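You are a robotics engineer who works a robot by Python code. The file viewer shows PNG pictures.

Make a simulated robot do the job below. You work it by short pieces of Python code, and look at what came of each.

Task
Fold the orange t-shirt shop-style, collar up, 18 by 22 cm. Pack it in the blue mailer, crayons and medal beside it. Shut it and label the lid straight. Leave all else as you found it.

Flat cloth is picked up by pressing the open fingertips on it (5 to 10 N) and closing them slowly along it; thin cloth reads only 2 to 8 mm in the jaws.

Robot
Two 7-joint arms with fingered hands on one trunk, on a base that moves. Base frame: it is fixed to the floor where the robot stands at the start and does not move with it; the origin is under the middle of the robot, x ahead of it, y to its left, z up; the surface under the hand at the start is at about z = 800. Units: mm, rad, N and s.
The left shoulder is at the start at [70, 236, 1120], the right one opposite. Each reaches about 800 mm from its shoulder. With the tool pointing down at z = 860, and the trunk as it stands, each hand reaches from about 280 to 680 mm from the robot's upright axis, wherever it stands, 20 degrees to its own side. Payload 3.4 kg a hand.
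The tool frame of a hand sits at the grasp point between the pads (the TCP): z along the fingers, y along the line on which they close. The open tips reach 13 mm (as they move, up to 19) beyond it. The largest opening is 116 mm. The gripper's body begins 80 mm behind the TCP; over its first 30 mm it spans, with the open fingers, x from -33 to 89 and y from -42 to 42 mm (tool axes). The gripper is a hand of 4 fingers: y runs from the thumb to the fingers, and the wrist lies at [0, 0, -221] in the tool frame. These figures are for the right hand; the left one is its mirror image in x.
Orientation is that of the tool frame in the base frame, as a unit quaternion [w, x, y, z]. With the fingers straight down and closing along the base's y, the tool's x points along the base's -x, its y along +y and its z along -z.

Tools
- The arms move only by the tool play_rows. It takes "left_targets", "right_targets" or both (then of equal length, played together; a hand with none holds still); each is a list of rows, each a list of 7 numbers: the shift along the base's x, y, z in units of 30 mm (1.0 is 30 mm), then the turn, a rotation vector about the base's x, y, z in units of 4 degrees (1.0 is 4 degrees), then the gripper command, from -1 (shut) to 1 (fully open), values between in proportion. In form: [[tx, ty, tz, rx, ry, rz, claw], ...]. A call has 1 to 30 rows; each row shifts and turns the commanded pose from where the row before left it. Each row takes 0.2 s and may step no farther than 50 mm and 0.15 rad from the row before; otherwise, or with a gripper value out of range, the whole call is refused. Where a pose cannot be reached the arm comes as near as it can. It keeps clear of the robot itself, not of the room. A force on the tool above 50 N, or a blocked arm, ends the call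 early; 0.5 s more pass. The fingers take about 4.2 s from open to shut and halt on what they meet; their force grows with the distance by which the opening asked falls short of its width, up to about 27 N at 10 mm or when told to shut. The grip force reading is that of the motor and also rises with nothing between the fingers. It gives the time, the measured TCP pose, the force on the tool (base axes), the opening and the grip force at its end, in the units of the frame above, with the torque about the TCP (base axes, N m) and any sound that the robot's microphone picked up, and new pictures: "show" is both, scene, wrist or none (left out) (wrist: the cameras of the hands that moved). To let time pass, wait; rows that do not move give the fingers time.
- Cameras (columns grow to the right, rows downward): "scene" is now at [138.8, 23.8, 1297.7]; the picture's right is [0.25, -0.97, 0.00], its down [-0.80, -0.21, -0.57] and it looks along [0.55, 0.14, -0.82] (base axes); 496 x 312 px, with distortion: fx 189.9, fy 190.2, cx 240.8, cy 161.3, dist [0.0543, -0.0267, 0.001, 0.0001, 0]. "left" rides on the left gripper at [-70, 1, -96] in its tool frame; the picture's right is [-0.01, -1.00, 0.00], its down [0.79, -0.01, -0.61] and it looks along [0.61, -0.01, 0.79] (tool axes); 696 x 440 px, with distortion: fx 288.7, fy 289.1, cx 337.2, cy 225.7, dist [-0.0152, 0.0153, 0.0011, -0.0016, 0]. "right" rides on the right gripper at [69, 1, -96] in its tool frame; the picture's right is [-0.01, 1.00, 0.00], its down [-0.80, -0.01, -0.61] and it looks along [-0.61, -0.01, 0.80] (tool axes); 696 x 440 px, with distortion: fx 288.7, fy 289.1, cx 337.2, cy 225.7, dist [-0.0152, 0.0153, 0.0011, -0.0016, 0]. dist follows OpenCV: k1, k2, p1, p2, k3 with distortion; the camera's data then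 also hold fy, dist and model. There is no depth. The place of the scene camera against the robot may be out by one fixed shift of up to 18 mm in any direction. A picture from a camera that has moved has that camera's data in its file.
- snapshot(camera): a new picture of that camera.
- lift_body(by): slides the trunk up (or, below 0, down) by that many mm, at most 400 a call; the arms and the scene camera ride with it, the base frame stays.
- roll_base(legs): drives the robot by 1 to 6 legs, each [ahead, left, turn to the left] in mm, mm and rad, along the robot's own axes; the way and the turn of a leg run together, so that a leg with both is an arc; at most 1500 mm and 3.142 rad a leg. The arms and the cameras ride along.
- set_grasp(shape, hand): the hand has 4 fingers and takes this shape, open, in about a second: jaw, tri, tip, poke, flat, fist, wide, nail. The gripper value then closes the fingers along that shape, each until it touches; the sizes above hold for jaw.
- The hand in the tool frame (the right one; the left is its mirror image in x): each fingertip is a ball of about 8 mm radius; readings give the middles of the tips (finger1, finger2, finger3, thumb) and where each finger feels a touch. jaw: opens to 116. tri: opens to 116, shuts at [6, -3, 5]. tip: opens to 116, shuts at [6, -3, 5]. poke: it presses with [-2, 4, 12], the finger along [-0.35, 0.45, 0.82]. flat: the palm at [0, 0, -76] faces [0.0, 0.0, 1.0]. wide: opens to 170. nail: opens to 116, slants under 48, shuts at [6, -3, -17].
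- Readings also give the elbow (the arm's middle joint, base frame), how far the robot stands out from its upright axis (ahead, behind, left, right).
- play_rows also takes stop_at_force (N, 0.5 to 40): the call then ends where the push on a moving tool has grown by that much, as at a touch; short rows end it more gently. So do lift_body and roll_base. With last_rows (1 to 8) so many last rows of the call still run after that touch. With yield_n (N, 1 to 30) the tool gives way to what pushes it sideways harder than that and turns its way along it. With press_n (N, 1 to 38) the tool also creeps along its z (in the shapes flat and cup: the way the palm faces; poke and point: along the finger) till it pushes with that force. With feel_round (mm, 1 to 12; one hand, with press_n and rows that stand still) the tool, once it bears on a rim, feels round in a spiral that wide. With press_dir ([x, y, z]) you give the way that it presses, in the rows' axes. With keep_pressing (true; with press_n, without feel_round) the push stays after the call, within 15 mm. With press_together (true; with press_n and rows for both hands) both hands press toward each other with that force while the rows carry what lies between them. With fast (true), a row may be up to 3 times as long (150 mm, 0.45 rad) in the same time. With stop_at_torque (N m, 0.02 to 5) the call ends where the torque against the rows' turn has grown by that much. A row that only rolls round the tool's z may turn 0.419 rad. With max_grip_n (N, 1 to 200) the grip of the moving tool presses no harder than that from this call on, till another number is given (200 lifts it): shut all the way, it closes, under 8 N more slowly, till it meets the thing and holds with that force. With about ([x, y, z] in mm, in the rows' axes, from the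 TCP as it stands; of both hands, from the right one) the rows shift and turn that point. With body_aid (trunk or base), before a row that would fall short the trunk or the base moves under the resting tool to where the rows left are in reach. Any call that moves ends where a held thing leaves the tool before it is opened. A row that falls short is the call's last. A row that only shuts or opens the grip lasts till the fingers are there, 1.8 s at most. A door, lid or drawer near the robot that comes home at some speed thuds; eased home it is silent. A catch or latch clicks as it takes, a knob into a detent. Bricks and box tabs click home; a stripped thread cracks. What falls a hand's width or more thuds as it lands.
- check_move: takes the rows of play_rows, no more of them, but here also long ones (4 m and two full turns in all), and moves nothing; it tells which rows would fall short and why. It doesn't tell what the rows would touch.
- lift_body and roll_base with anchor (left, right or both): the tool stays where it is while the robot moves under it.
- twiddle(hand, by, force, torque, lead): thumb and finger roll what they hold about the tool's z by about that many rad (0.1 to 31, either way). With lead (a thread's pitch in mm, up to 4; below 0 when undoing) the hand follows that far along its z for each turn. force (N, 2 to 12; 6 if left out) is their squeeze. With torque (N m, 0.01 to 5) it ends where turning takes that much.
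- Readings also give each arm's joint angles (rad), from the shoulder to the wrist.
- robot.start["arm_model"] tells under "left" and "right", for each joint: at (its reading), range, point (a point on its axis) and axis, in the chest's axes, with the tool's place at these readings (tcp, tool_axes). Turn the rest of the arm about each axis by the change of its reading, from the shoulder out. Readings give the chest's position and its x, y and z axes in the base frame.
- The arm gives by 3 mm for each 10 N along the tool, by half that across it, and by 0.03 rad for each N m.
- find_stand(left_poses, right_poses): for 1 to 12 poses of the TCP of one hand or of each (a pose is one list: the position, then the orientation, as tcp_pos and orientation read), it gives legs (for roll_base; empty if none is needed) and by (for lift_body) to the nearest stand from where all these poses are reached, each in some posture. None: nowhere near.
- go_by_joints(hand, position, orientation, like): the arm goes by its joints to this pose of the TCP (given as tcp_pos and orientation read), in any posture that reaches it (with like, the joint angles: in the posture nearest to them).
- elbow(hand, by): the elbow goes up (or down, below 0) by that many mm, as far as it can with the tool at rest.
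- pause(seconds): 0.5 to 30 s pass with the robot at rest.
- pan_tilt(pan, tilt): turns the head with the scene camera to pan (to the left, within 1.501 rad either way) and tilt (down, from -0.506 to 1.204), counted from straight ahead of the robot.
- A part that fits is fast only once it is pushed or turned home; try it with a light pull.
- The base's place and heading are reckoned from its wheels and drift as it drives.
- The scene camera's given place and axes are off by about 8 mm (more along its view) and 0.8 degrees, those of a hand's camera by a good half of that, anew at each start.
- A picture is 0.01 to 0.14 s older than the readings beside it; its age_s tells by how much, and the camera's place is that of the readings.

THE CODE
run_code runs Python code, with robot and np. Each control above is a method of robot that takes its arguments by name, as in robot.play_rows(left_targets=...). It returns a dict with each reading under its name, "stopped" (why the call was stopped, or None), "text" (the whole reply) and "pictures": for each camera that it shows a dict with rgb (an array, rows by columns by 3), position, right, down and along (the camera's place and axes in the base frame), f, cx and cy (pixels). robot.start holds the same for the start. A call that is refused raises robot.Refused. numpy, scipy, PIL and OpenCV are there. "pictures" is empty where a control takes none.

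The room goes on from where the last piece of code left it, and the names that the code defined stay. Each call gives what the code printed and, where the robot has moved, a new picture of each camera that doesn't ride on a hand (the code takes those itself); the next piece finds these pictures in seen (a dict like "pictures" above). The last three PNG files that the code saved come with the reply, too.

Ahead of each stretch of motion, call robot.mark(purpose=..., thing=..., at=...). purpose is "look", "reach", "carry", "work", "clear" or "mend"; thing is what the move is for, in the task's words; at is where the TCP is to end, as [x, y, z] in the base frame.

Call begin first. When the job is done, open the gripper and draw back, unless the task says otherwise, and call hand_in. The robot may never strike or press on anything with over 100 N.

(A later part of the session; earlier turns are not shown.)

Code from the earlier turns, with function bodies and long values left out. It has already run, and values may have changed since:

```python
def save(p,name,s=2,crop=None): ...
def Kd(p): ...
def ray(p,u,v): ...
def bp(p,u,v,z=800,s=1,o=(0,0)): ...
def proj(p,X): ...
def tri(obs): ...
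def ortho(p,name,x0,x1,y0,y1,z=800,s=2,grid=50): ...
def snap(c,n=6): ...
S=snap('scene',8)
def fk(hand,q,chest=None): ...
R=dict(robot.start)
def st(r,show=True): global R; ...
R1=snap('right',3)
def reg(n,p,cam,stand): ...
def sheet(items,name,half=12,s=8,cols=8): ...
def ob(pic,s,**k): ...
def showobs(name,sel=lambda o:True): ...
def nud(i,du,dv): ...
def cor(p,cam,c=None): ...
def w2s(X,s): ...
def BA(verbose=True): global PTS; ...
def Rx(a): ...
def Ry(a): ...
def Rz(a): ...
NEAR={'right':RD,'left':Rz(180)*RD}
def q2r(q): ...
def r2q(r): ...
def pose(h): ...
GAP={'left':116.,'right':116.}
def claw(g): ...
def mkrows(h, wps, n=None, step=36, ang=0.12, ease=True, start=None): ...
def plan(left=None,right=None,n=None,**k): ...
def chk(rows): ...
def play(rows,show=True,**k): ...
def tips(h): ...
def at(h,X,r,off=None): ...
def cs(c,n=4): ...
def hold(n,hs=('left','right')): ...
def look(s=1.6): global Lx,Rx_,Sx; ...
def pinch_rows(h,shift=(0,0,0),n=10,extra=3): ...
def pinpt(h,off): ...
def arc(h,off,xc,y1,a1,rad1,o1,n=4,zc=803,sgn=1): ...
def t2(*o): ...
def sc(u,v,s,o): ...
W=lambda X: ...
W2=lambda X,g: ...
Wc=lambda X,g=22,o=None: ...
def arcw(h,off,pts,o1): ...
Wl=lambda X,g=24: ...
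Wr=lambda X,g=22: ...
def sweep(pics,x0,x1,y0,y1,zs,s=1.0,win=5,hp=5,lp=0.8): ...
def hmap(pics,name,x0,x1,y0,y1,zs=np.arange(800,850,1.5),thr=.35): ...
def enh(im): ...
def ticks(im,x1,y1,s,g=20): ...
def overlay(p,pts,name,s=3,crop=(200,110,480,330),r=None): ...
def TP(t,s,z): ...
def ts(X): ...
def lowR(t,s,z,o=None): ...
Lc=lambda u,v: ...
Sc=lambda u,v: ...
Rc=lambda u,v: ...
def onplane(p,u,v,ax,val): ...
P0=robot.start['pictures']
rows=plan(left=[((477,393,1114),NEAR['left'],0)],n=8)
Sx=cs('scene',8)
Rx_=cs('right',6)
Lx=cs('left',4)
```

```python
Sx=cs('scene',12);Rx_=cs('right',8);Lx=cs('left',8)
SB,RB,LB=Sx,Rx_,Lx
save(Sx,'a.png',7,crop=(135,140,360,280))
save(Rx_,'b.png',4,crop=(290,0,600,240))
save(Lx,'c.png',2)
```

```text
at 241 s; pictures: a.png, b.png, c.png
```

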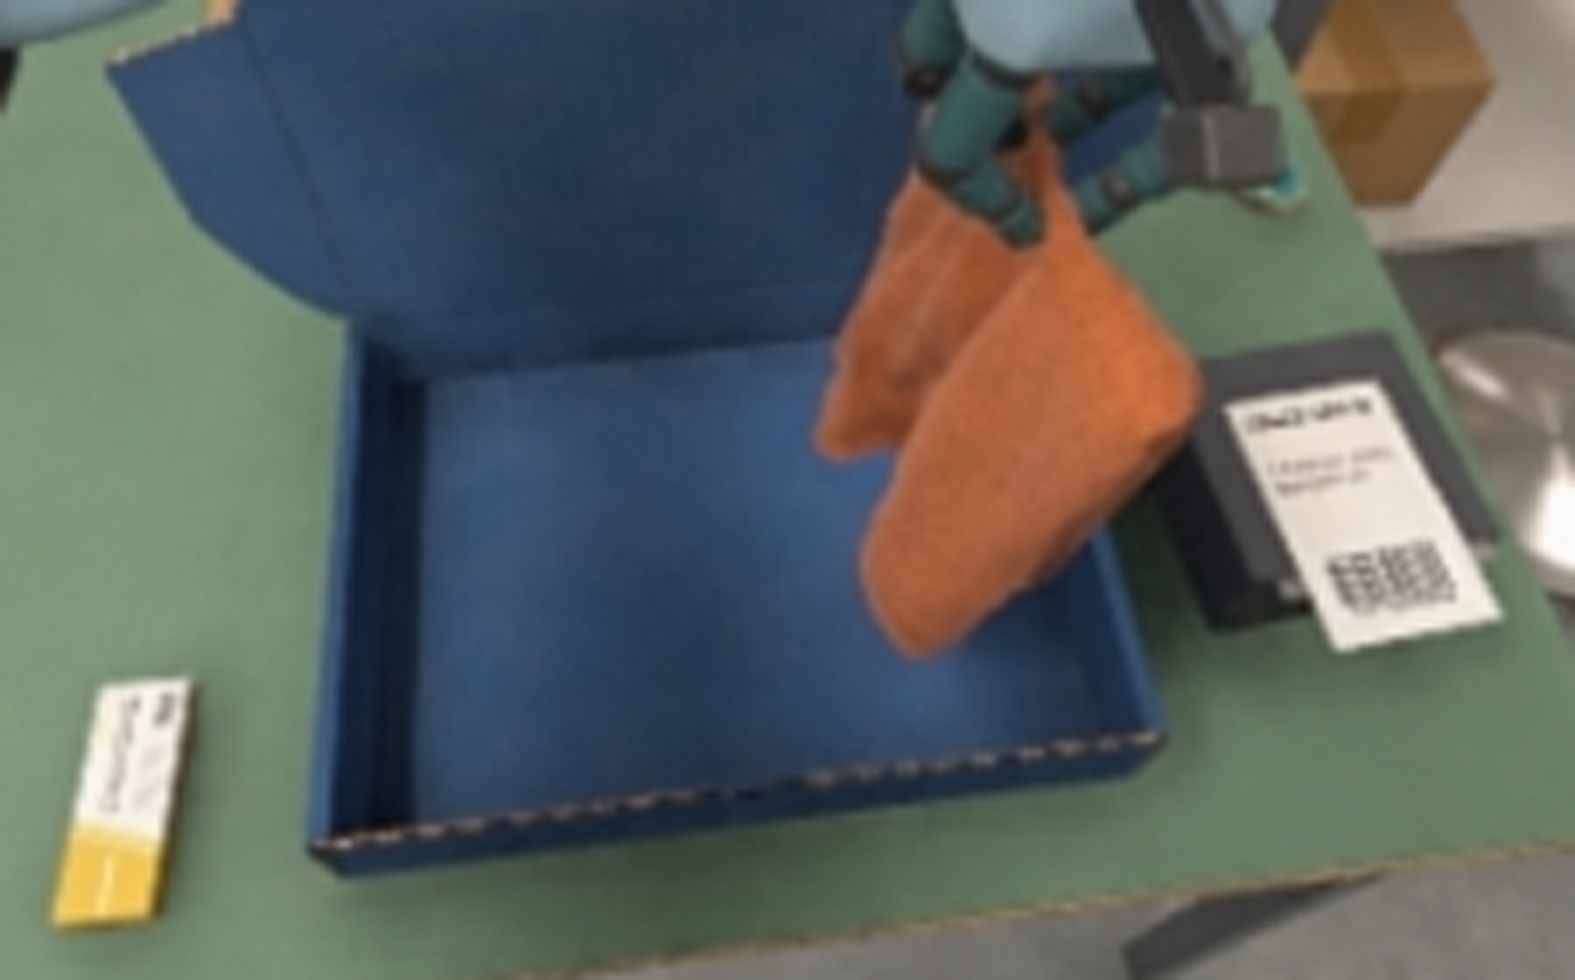

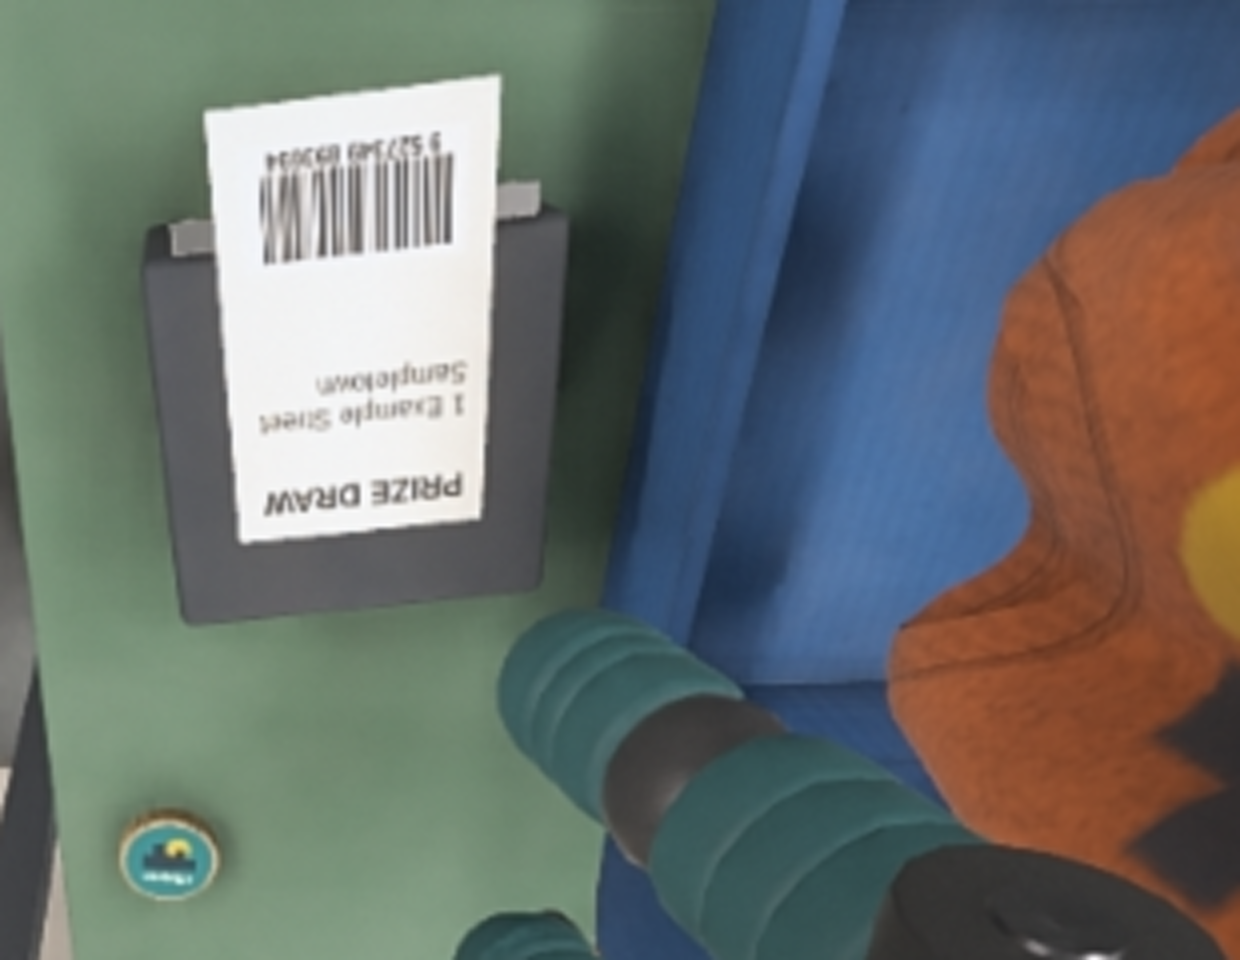

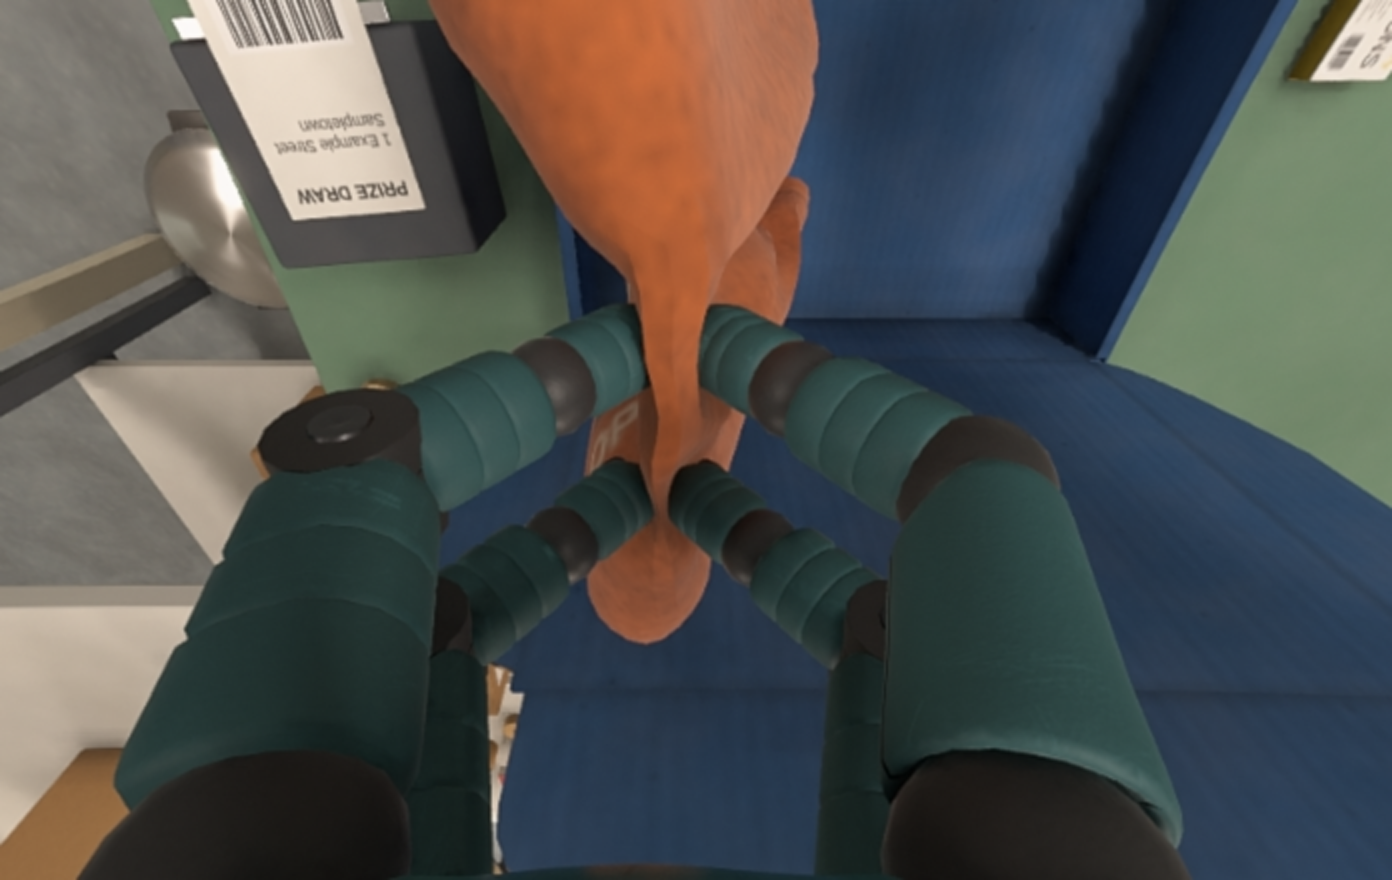

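```python
Sc=lambda u,v:(SB,*sc(u,v,7,(135,140)))
Rc=lambda u,v:(RB,*sc(u,v,4,(290,0)))
Lc=lambda u,v:(LB,u,v,2)
for nm,o in dict(lab_FL=[Sc(1225,406),Rc(482,519),Lc(425,209)],lab_FR=[Sc(1376,379),Rc(241,544),Lc(292,220)],lab_NL=[Sc(1338,651),Rc(500,73)],lab_NR=[Sc(1503,616),Rc(204,111)],
  disp_FR=[Sc(1388,331),Rc(184,625),Lc(283,268)],disp_FL=[Rc(542,589),Lc(477,252)],hingeL=[Sc(352,320),Lc(1105,361)],floorBL=[Sc(430,381),Lc(1027,319)],cray=[Sc(190,677),Lc(1309,81)],
  hemfar=[Sc(822,450),Lc(795,180)],hemnear=[Sc(915,658),(RB,1140,30,1.8)]).items():
    print(nm,tri(o))
def B(o,z): return bp(o[0],o[1],o[2],z=z,s=o[3] if len(o)>3 else 1)
print('front top',B(Sc(310,848),860),B(Sc(1165,738),860),'front bottom',B(Sc(343,878),801.5),B(Sc(1135,775),801.5))
print('Lwall in/out',B(Lc(1098,357),860),B(Lc(1110,361),860),B(Lc(1280,0),860),B(Lc(1298,0),860))
print('Rwall in/out',B(Lc(581,315),860),B(Lc(568,315),860),B(Lc(573,232),860),B(Lc(557,210),860),B(Rc(848,0),860),B(Rc(812,0),860),B(Rc(692,640),860))
print('back floor',B(Lc(1027,319),804),B(Lc(790,318),804),B(Rc(745,685),804),B(Rc(890,681),804))
print('medal',B(Rc(169,859),811),B(Rc(120,859),811),B(Rc(219,859),811),B(Rc(169,900),811),B(Rc(169,818),811),B(Rc(169,808),801.5))
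for y in (-215,-230,-245): print(y,[onplane(*Rc(u,v),1,y).tolist() for u,v in [(1008,295),(898,630),(1030,520),(1170,175)]])
```

```text
lab_FL (array([ 504.8, -347.9,  874.7]), [0.8, 0.2, 0.6])
lab_FR (array([ 512. , -424.2,  874.9]), [1.1, 0.3, 0.9])
lab_NL (array([ 389.3, -359.2,  874.7]), [0.8, 0.8])
lab_NR (array([ 397. , -435.2,  874.7]), [0.3, 0.3])
disp_FR (array([ 540.5, -443. ,  870.4]), [1.9, 0.7, 1.3])
disp_FL (array([ 529.3, -324. ,  872.7]), [0.2, 0.2])
hingeL (array([593.7,  76.1, 873.6]), [0.4, 0.4])
floorBL (array([586.4,  47.3, 820.3]), [1.9, 1.9])
cray (array([443.6, 150.2, 819.1]), [0.3, 0.3])
hemfar (array([ 481.7, -149.7,  910. ]), [2.7, 2.7])
hemnear (array([ 391.1, -172.3,  917.2]), [1.3, 1.3])
front top [357.6  76.  860. ] [ 364.1 -280.6  860. ] front bottom [355.9  76.5 801.5] [ 362.3 -280.6  801.5]
Lwall in/out [597.5  81.3 860. ] [600.4  90.9 860. ] [409.5  76.5 860. ] [409.7  84.7 860. ]
Rwall in/out [ 573.6 -268.8  860. ] [ 573.8 -277.2  860. ] [ 521.1 -269.2  860. ] [ 508.7 -277.4  860. ] [ 376.3 -267.3  860. ] [ 376.1 -276.7  860. ] [ 553.5 -263.5  860. ]
back floor [595.7  59.1 804. ] [ 598.5 -120.8  804. ] [ 599.2 -209.8  804. ] [ 598.1 -149.4  804. ]
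medal [ 677.9 -450.9  811. ] [ 677.5 -472.9  811. ] [ 678.3 -428.5  811. ] [ 700.9 -451.4  811. ] [ 656.1 -450.4  811. ] [ 657.  -450.5  801.5]
-215 [[440.6, -215.0, 888.3], [534.8, -215.0, 895.6], [487.5, -215.0, 932.3], [410.1, -215.0, 929.1]]
-230 [[436.8, -230.0, 911.4], [524.8, -230.0, 918.1], [480.6, -230.0, 952.5], [408.3, -230.0, 949.5]]
-245 [[433.0, -245.0, 934.4], [514.7, -245.0, 940.7], [473.7, -245.0, 972.6], [406.5, -245.0, 969.8]]
at 241 s; pictures: none, as the robot has not moved
```

```python
NL=NEAR['left'];NR=NEAR['right']
w1=[((494,-236,1065),NL,0),((494,-238,1040),NL,0),((492,-222,1022),Rx(-2)*NL,0),((482,-190,1013),Rx(-6)*NL,0),((474,-135,1006),Rx(-15)*NL,0)]
w2=[((475,-78,975),Rx(-30)*NL,0),((478,-36,937),Rx(-43)*NL,0),((479,-2,902),Rx(-54)*NL,0)]
chk(plan(left=w1+w2,n=28))
rows=plan(left=w1,n=17)
robot.mark(purpose='carry',thing='orange t-shirt',at=[479.,-2.,902.])
r=play(rows)
Sx=cs('scene',8);Rx_=cs('right',4);Lx=cs('left',2)
save(Sx,'a.png',7,crop=(135,140,360,280));save(Rx_,'b.png',4,crop=(420,0,696,240));save(Lx,'c.png',1.5)
```

```text
check 28 rows: every row is in reach
left fingertips at the last pose, as now bent (base frame): [[460.0, -9.0, 906.0], [498.0, -11.0, 907.0], [498.0, -1.0, 895.0], [461.0, 0.0, 892.0]]
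t 244.9 stopped None base [83.1, -85.9, 0.01] chest [86.7, -88.7, 1297.2]
  left [473.9, -136.7, 1005.9] [0.129, 0.992, -0.002, -0.002] F [0.8, -0.8, -1.5] gap 11.5 gf 26.7 q [1.28, 0.35, -1.52, 1.81, 1.33, -1.34, -0.13] el [406.0, 219.0, 1222.0]
  right [453.0, -445.1, 1139.8] [-0.003, -0.003, 1.0, 0.002] F [0.1, -0.8, 0.6] gap 62.8 gf 0.0 q [1.62, 1.55, -1.4, 2.15, 1.7, -1.76, -0.96] el [193.0, -595.0, 1304.0]
  > left joints allow a turn about the tool's z of: [2.793, -3.665]
at 245 s; pictures: scene, a.png, b.png, c.png
```

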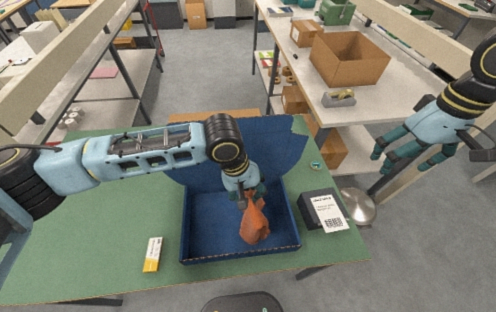

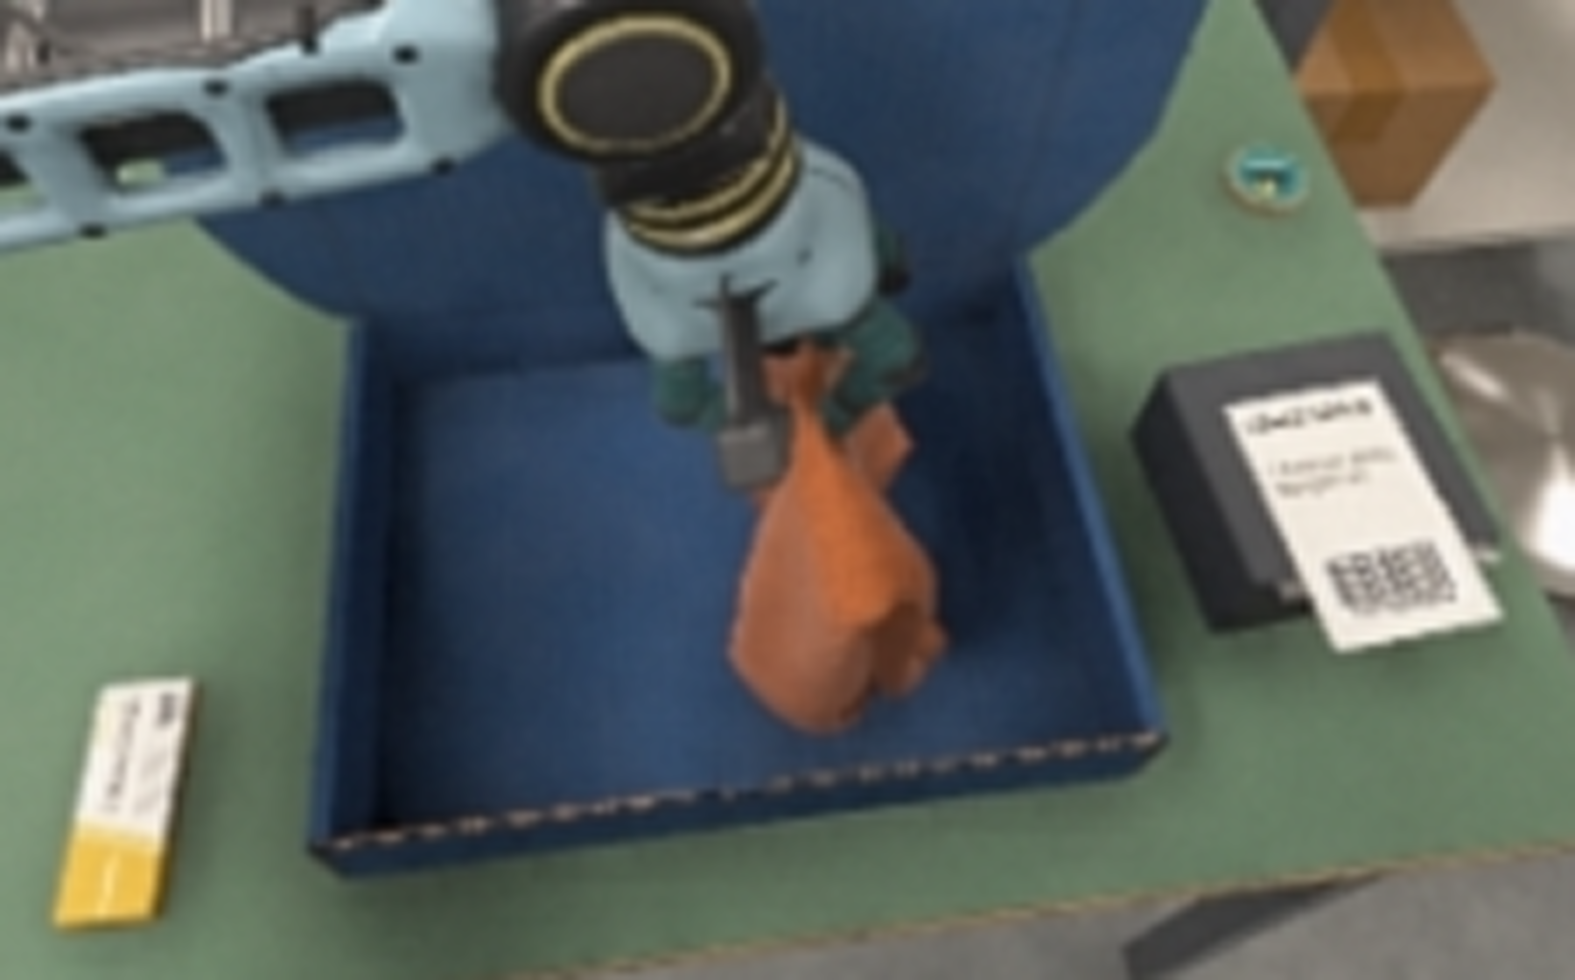

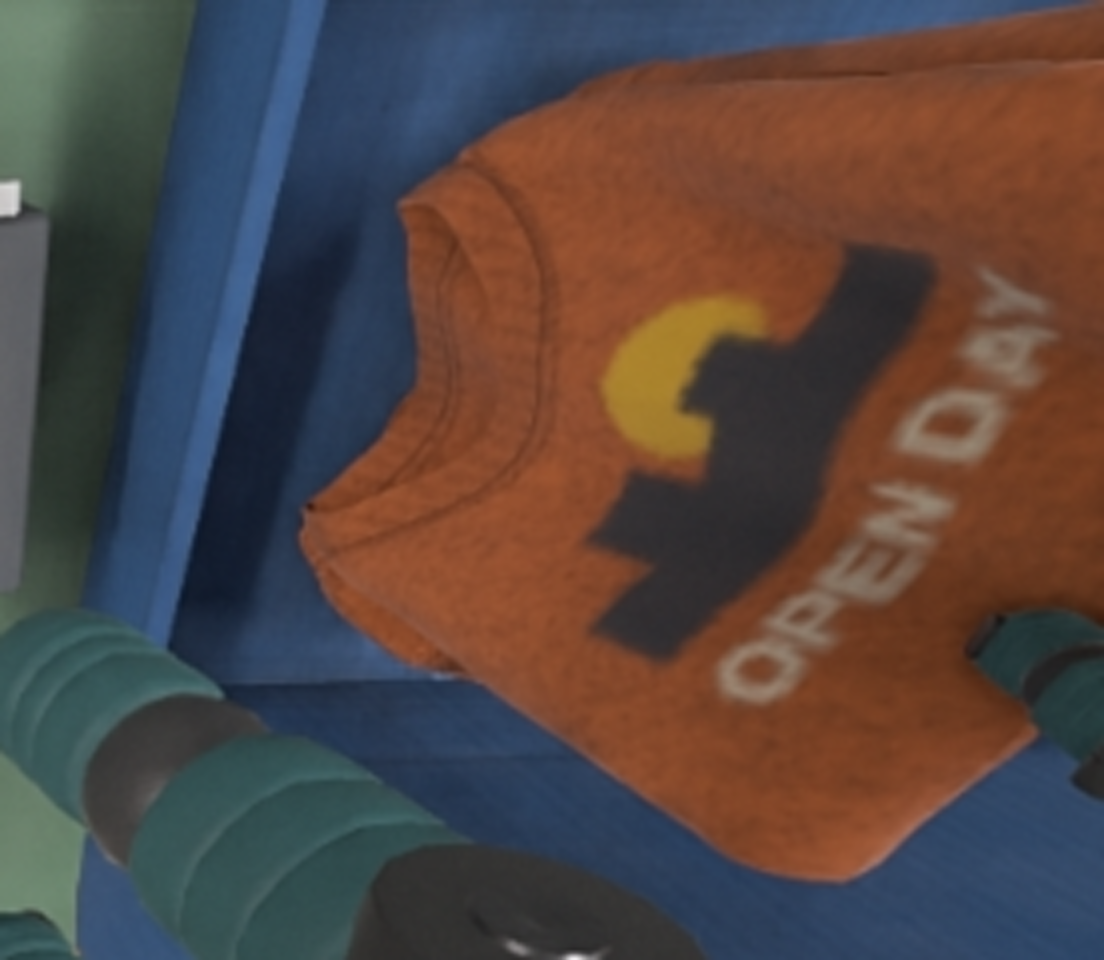

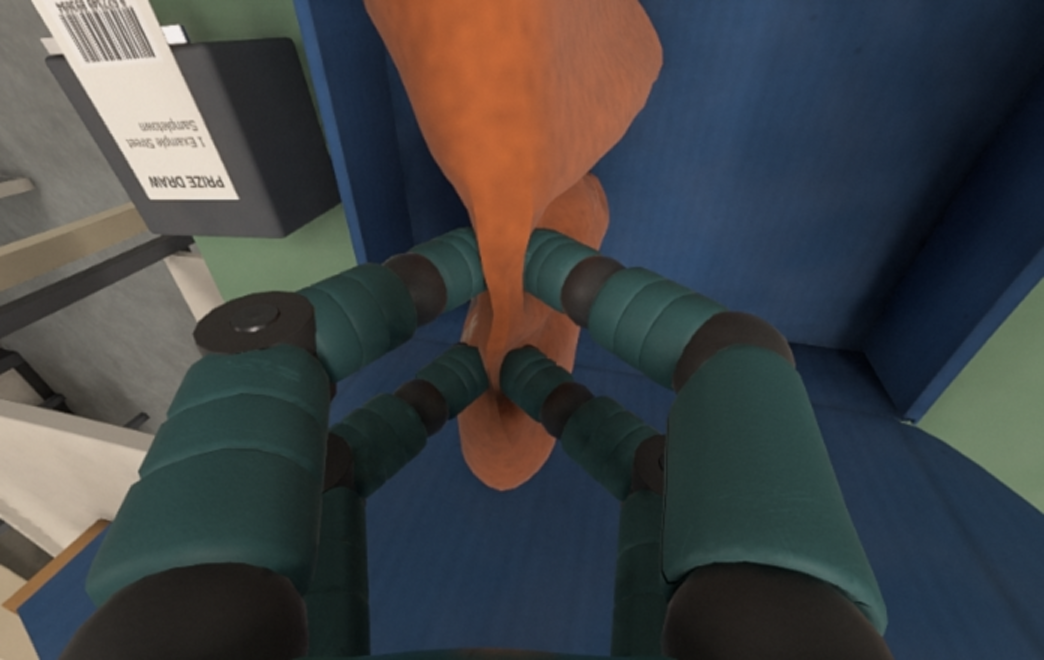

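```python
Sc=lambda u,v:(Sx,*sc(u,v,7,(135,140)))
Rc=lambda u,v:(Rx_,*sc(u,v,4,(420,0)))
print(tri([Sc(947,640),Rc(398,205)]),tri([Sc(914,442),Rc(303,512)]))
print(B(Rc(398,205),808),B(Rc(303,512),808),B(Rc(430,668),808),B(Rc(620,75),808))
print(B(Sc(830,730),810),B(Sc(730,655),830),B(Sc(730,655),860))
print(tri([Sc(730,655),(Lx,662,55,1.5)]))
```

```text
(array([ 426.8, -204.8,  811.3]), [0.4, 0.4]) (array([ 524.7, -206.3,  816.3]), [1.1, 1.1])
[ 427.5 -202.8  808. ] [ 526.3 -202.   808. ] [ 590.7 -129.3  808. ] [ 395.1 -148.1  808. ]
[ 392.1 -143.5  810. ] [ 423.9 -100.2  830. ] [415.1 -99.7 860. ]
(array([ 422.7, -100.7,  833.4]), [0.6, 0.6])
at 245 s; pictures: none, as the robot has not moved
```

```python
w2=[((475,-104,980),Rx(-25)*NL,0),((477,-62,945),Rx(-38)*NL,0),((478,-26,915),Rx(-49)*NL,0),((479,-3,898),Rx(-55)*NL,0)]
rows=plan(left=w2,n=14)
r=play(rows)
Sx=cs('scene',8);Rx_=cs('right',4);Lx=cs('left',2)
save(Sx,'a.png',7,crop=(135,140,360,280));save(Rx_,'b.png',4,crop=(420,0,696,240));save(Lx,'c.png',1.6)
```

```text
t 250.1 stopped None base [83.1, -85.9, 0.01] chest [86.1, -87.5, 1297.2]
  left [478.8, -3.1, 897.6] [0.463, 0.886, 0.002, 0.002] F [0.0, -2.0, -1.7] gap 11.5 gf 27.3 q [0.64, 0.94, -1.28, 1.7, 2.06, -0.71, -1.48] el [265.0, 356.0, 1156.0]
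  right [452.9, -444.3, 1140.1] [-0.003, -0.004, 1.0, 0.001] F [0.2, -0.7, 0.0] gap 62.8 gf 0.0 q [1.62, 1.55, -1.4, 2.15, 1.7, -1.76, -0.96] el [193.0, -595.0, 1304.0]
  > left joints allow a turn about the tool's z of: [1.571, -4.887]
at 250 s; pictures: scene, a.png, b.png, c.png
```

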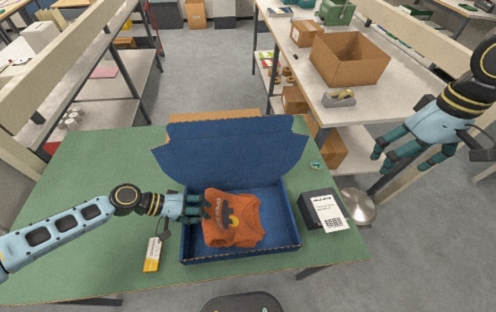

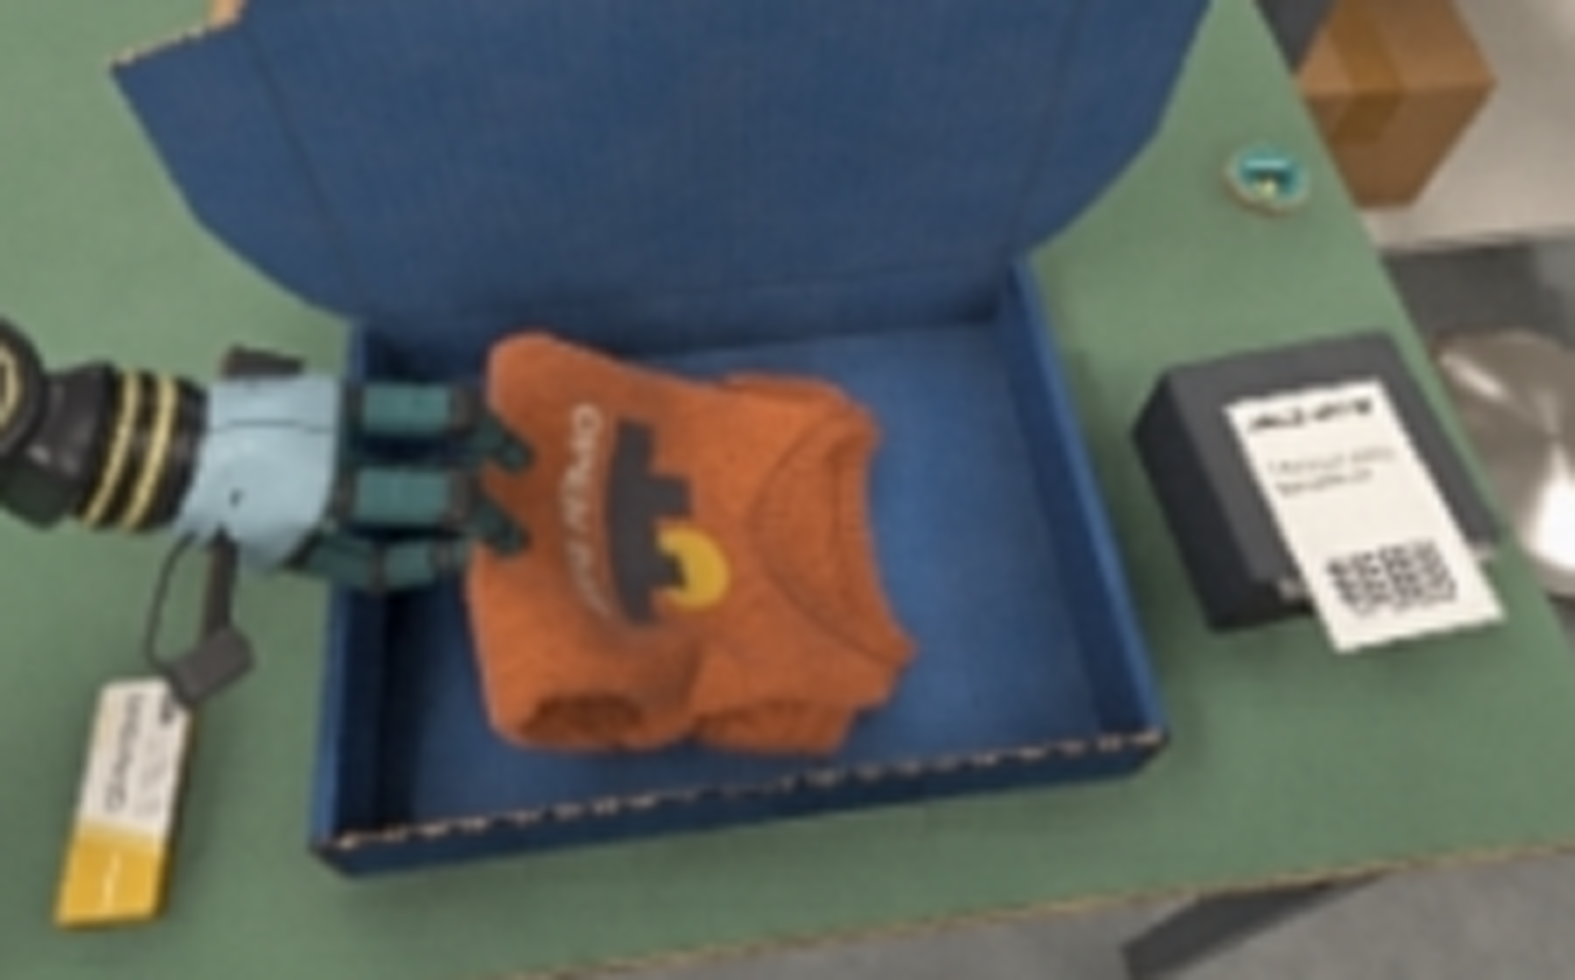

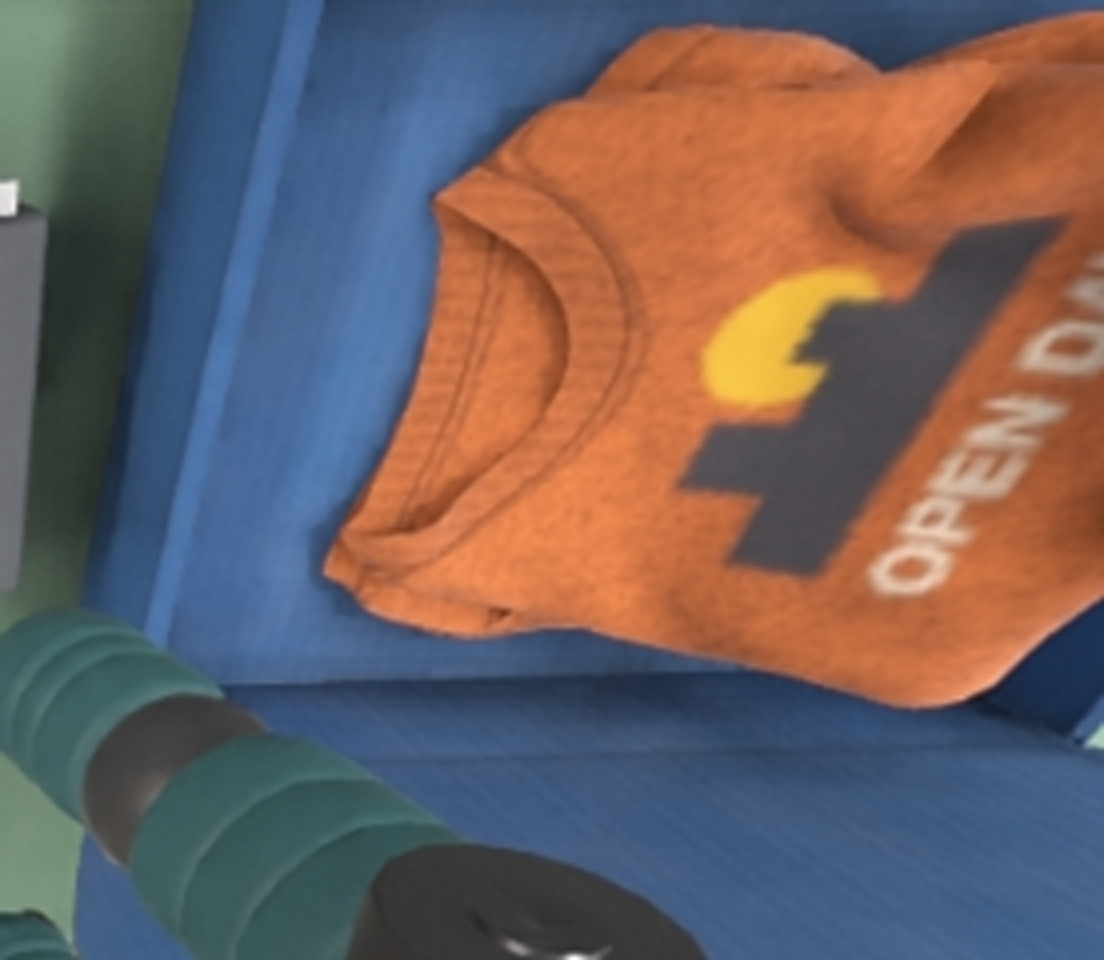

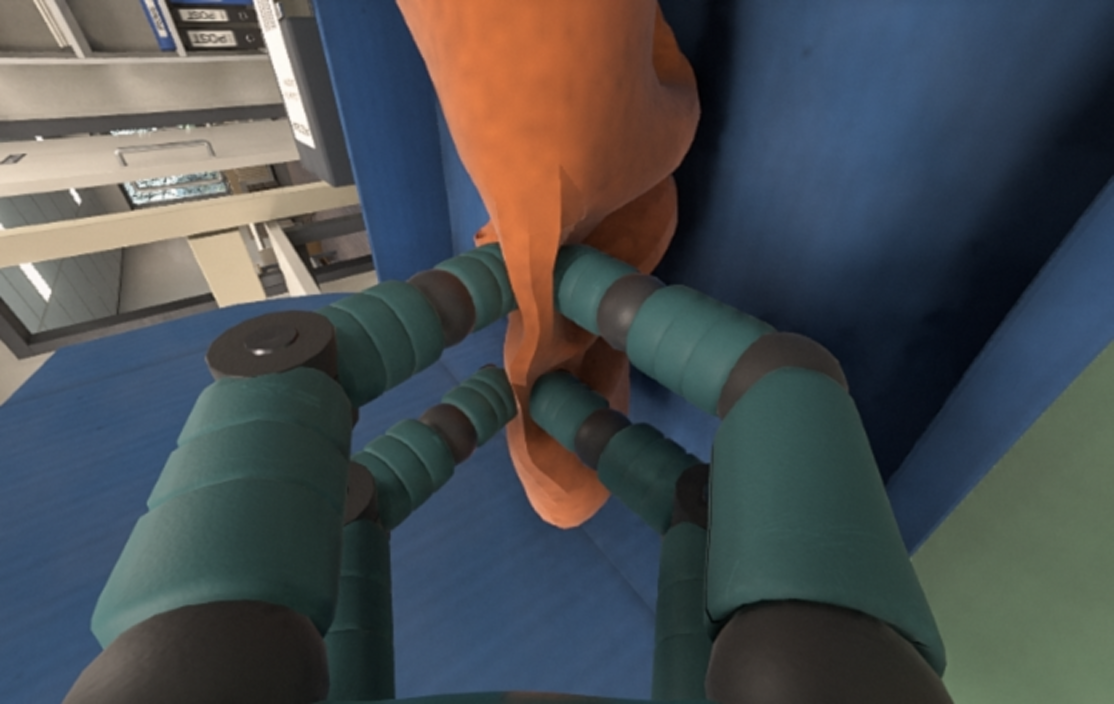

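```python
Sc=lambda u,v:(Sx,*sc(u,v,7,(135,140)))
Rc=lambda u,v:(Rx_,*sc(u,v,4,(420,0)))
for nm,o in dict(neckN=[Sc(916,648),Rc(434,200)],neckF=[Sc(878,437),Rc(324,572)],shN=[Sc(885,704),Rc(550,105)],hemN=[Sc(838,750),Rc(655,30)],farsh=[Sc(830,381),Rc(455,637)],foldF=[Sc(525,335),Rc(930,708)],kink=[Sc(690,742),Rc(882,70)],sun=[Sc(727,570),Rc(702,355)]).items():
    print(nm,tri(o))
H,Q=hmap([Sx,Rx_],'a.png',360,610,-230,40,zs=np.arange(800,905,2))
print(tips('left'))
```

```text
neckN (array([ 426.1, -189.5,  804.9]), [0.4, 0.4])
neckF (array([ 541.8, -188.2,  808. ]), [7.1, 7.1])
shN (array([ 400.7, -169.2,  813.5]), [0.9, 0.9])
hemN (array([ 383.7, -144.9,  810.6]), [0.8, 0.8])
farsh (array([ 549.9, -161.6,  856.6]), [4.8, 4.8])
foldF (array([569. , -11.4, 887.9]), [0.5, 0.5])
kink (array([394.1, -77.4, 815.1]), [2.3, 2.3])
sun (array([ 465.9, -101. ,  831.3]), [3.0, 3.0])
[[460.2  -8.1 902.1]
 [498.2 -11.2 904.5]
 [497.4  -0.8 891.5]
 [460.7   0.6 888.5]]
at 250 s; pictures: a.png
```

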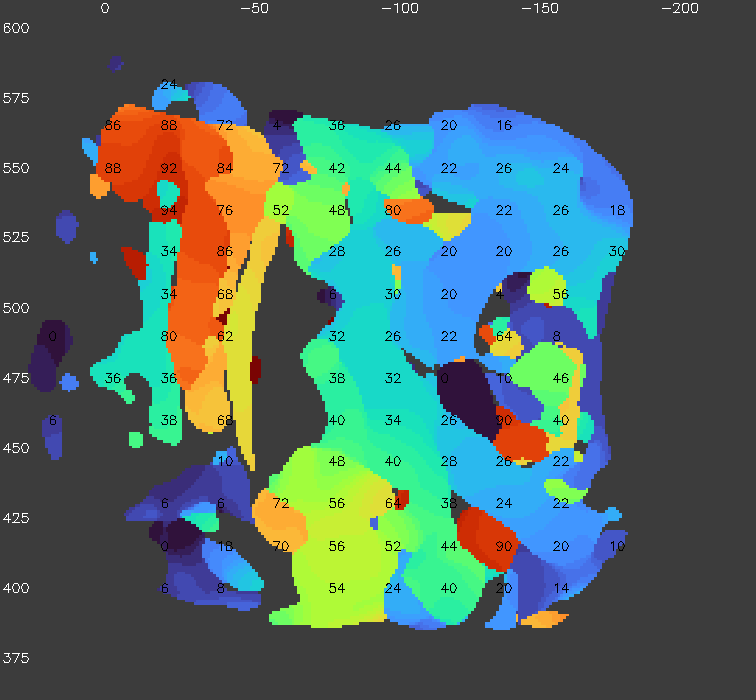

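```python
def plane_of(p,pts,s=1):
    rs=[ray(p,(u+.5)/s-.5,(v+.5)/s-.5) for u,v in pts];c=rs[0][0]
    n=np.linalg.svd(np.array([r for _,r in rs]))[2][-1];return n,n@c
def line_at(planes,ax,val):
    A=np.array([n for n,d in planes]);b=np.array([d for n,d in planes]);o=[i for i in range(3) if i!=ax]
    x=np.linalg.lstsq(A[:,o],b-A[:,ax]*val,rcond=None)[0];X=np.zeros(3);X[o]=x;X[ax]=val;return np.round(X,1),np.round(A@X-b,1)
Lx=cs('left',6);LC=Lx
save(enh(Lx['rgb']) if False else Lx,'a.png',4,crop=(500,80,696,400))
save(LB,'b.png',5,crop=(490,0,696,210))
```

```text
at 250 s; pictures: a.png, b.png
```

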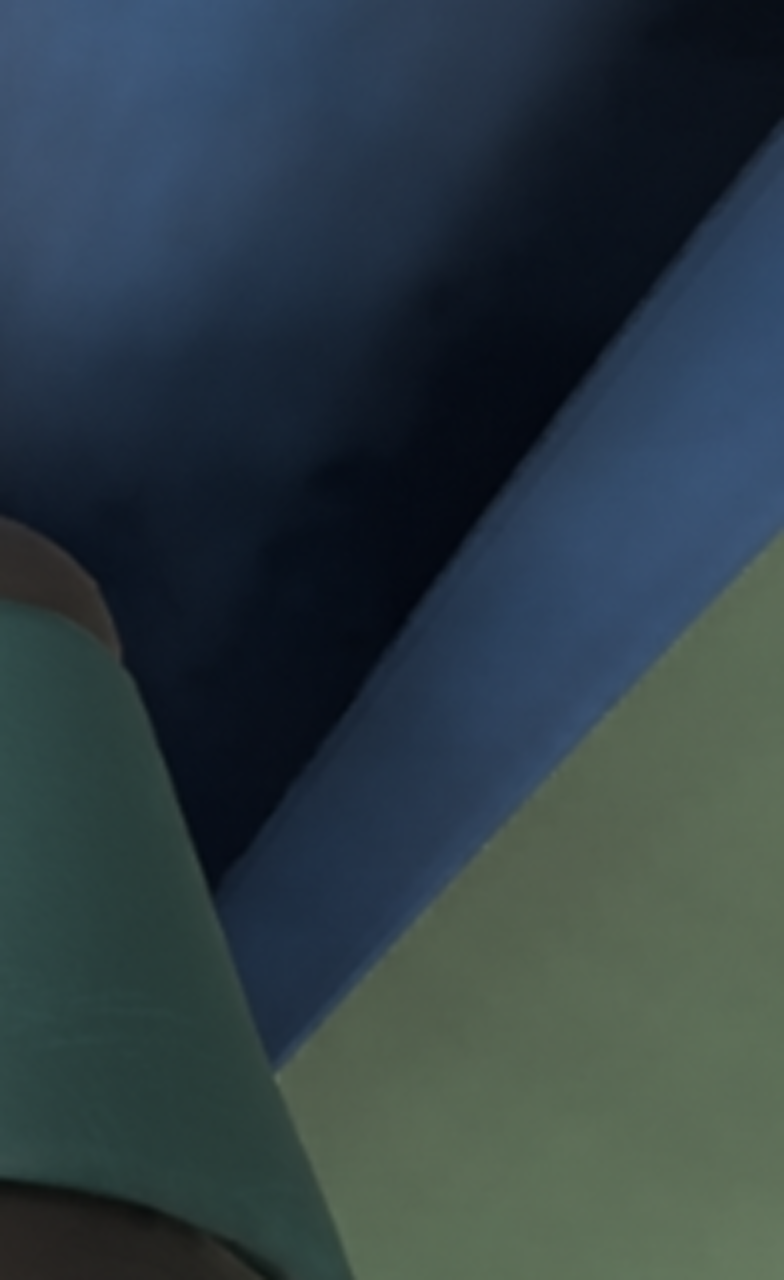

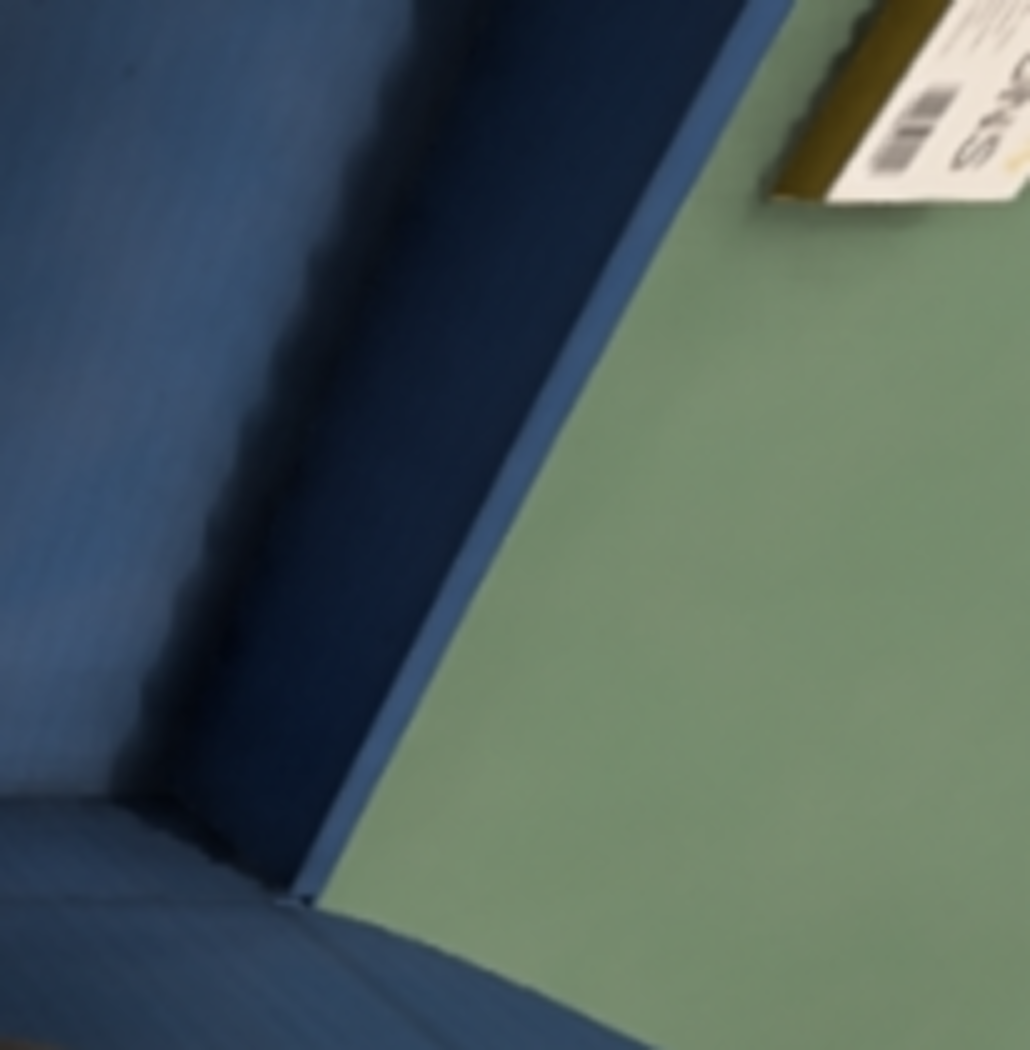

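```python
pi1=plane_of(LC,[sc(u,v,4,(500,80)) for u,v in [(783,120),(545,430),(220,885)]]);po1=plane_of(LC,[sc(u,v,4,(500,80)) for u,v in [(783,528),(490,845),(277,1075)]])
pi2=plane_of(LB,[sc(u,v,5,(490,0)) for u,v in [(748,0),(520,430),(288,890)]]);po2=plane_of(LB,[sc(u,v,5,(490,0)) for u,v in [(796,0),(560,435),(316,903)]])
for x in (420,480,560): print(line_at([pi1,pi2],0,x),line_at([po1,po2],0,x))
print(LC['position'])
```

```text
(array([420. ,  68.1, 869.8]), array([0., 0.])) (array([420. ,  77.1, 869.3]), array([-0., -0.]))
(array([480. ,  69.2, 869.6]), array([-0.,  0.])) (array([480. ,  78.2, 869.3]), array([-0., -0.]))
(array([560. ,  70.6, 869.2]), array([-0.,  0.])) (array([560. ,  79.7, 869.3]), array([-0., -0.]))
[410.26   75.861 951.09 ]
at 250 s; pictures: none, as the robot has not moved
```

```python
rows=plan(left=[((479,12,891),Rx(-42)*NL,0),((479,27,876),Rx(-25)*NL,0)],n=8)
r=play(rows)
Sx=cs('scene',6);save(Sx,'a.png',7,crop=(135,140,360,280))
robot.mark(purpose='clear',thing='orange t-shirt',at=[479.,22.,930.])
GAP['left']=10
rows=plan(left=[((479,21,880),Rx(-25)*NL,26),((479,22,892),Rx(-22)*NL,36),((479,22,930),Rx(-12)*NL,44)],n=12,step=12,ease=False)
r=play(rows)
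Sx=cs('scene',8);Rx_=cs('right',4);Lx=cs('left',2)
save(Sx,'b.png',7,crop=(135,140,360,280));save(Lx,'c.png',1.6)
```

```text
t 252.1 stopped None base [83.1, -85.9, 0.01] chest [86.3, -87.7, 1297.0]
  left [479.5, 27.2, 877.0] [0.217, 0.976, 0.002, -0.001] F [1.5, -2.1, -1.3] gap 11.5 gf 26.6 q [0.96, 0.91, -1.54, 1.85, 1.36, -0.89, -0.7] el [306.0, 349.0, 1188.0]
  right [452.9, -444.4, 1140.1] [-0.003, -0.004, 1.0, 0.001] F [0.2, -0.6, 0.0] gap 62.8 gf 0.0 q [1.62, 1.55, -1.4, 2.15, 1.7, -1.76, -0.96] el [193.0, -595.0, 1304.0]
  > left joints allow a turn about the tool's z of: [2.269, -3.665]
t 255.1 stopped None base [83.1, -85.9, 0.01] chest [86.3, -87.7, 1297.0]
  left [478.5, 22.3, 929.4] [0.104, 0.995, -0.001, 0.0] F [1.0, -0.9, -0.8] gap 43.0 gf 0.1 q [1.11, 0.82, -1.54, 1.97, 1.24, -1.22, -0.43] el [335.0, 332.0, 1206.0]
  right [452.8, -444.4, 1140.1] [-0.003, -0.004, 1.0, 0.001] F [0.5, -0.6, 0.2] gap 62.8 gf 0.1 q [1.62, 1.55, -1.4, 2.15, 1.7, -1.76, -0.96] el [193.0, -595.0, 1304.0]
  > left joints allow a turn about the tool's z of: [2.618, -3.491]
at 255 s; pictures: scene, a.png, b.png, c.png
```

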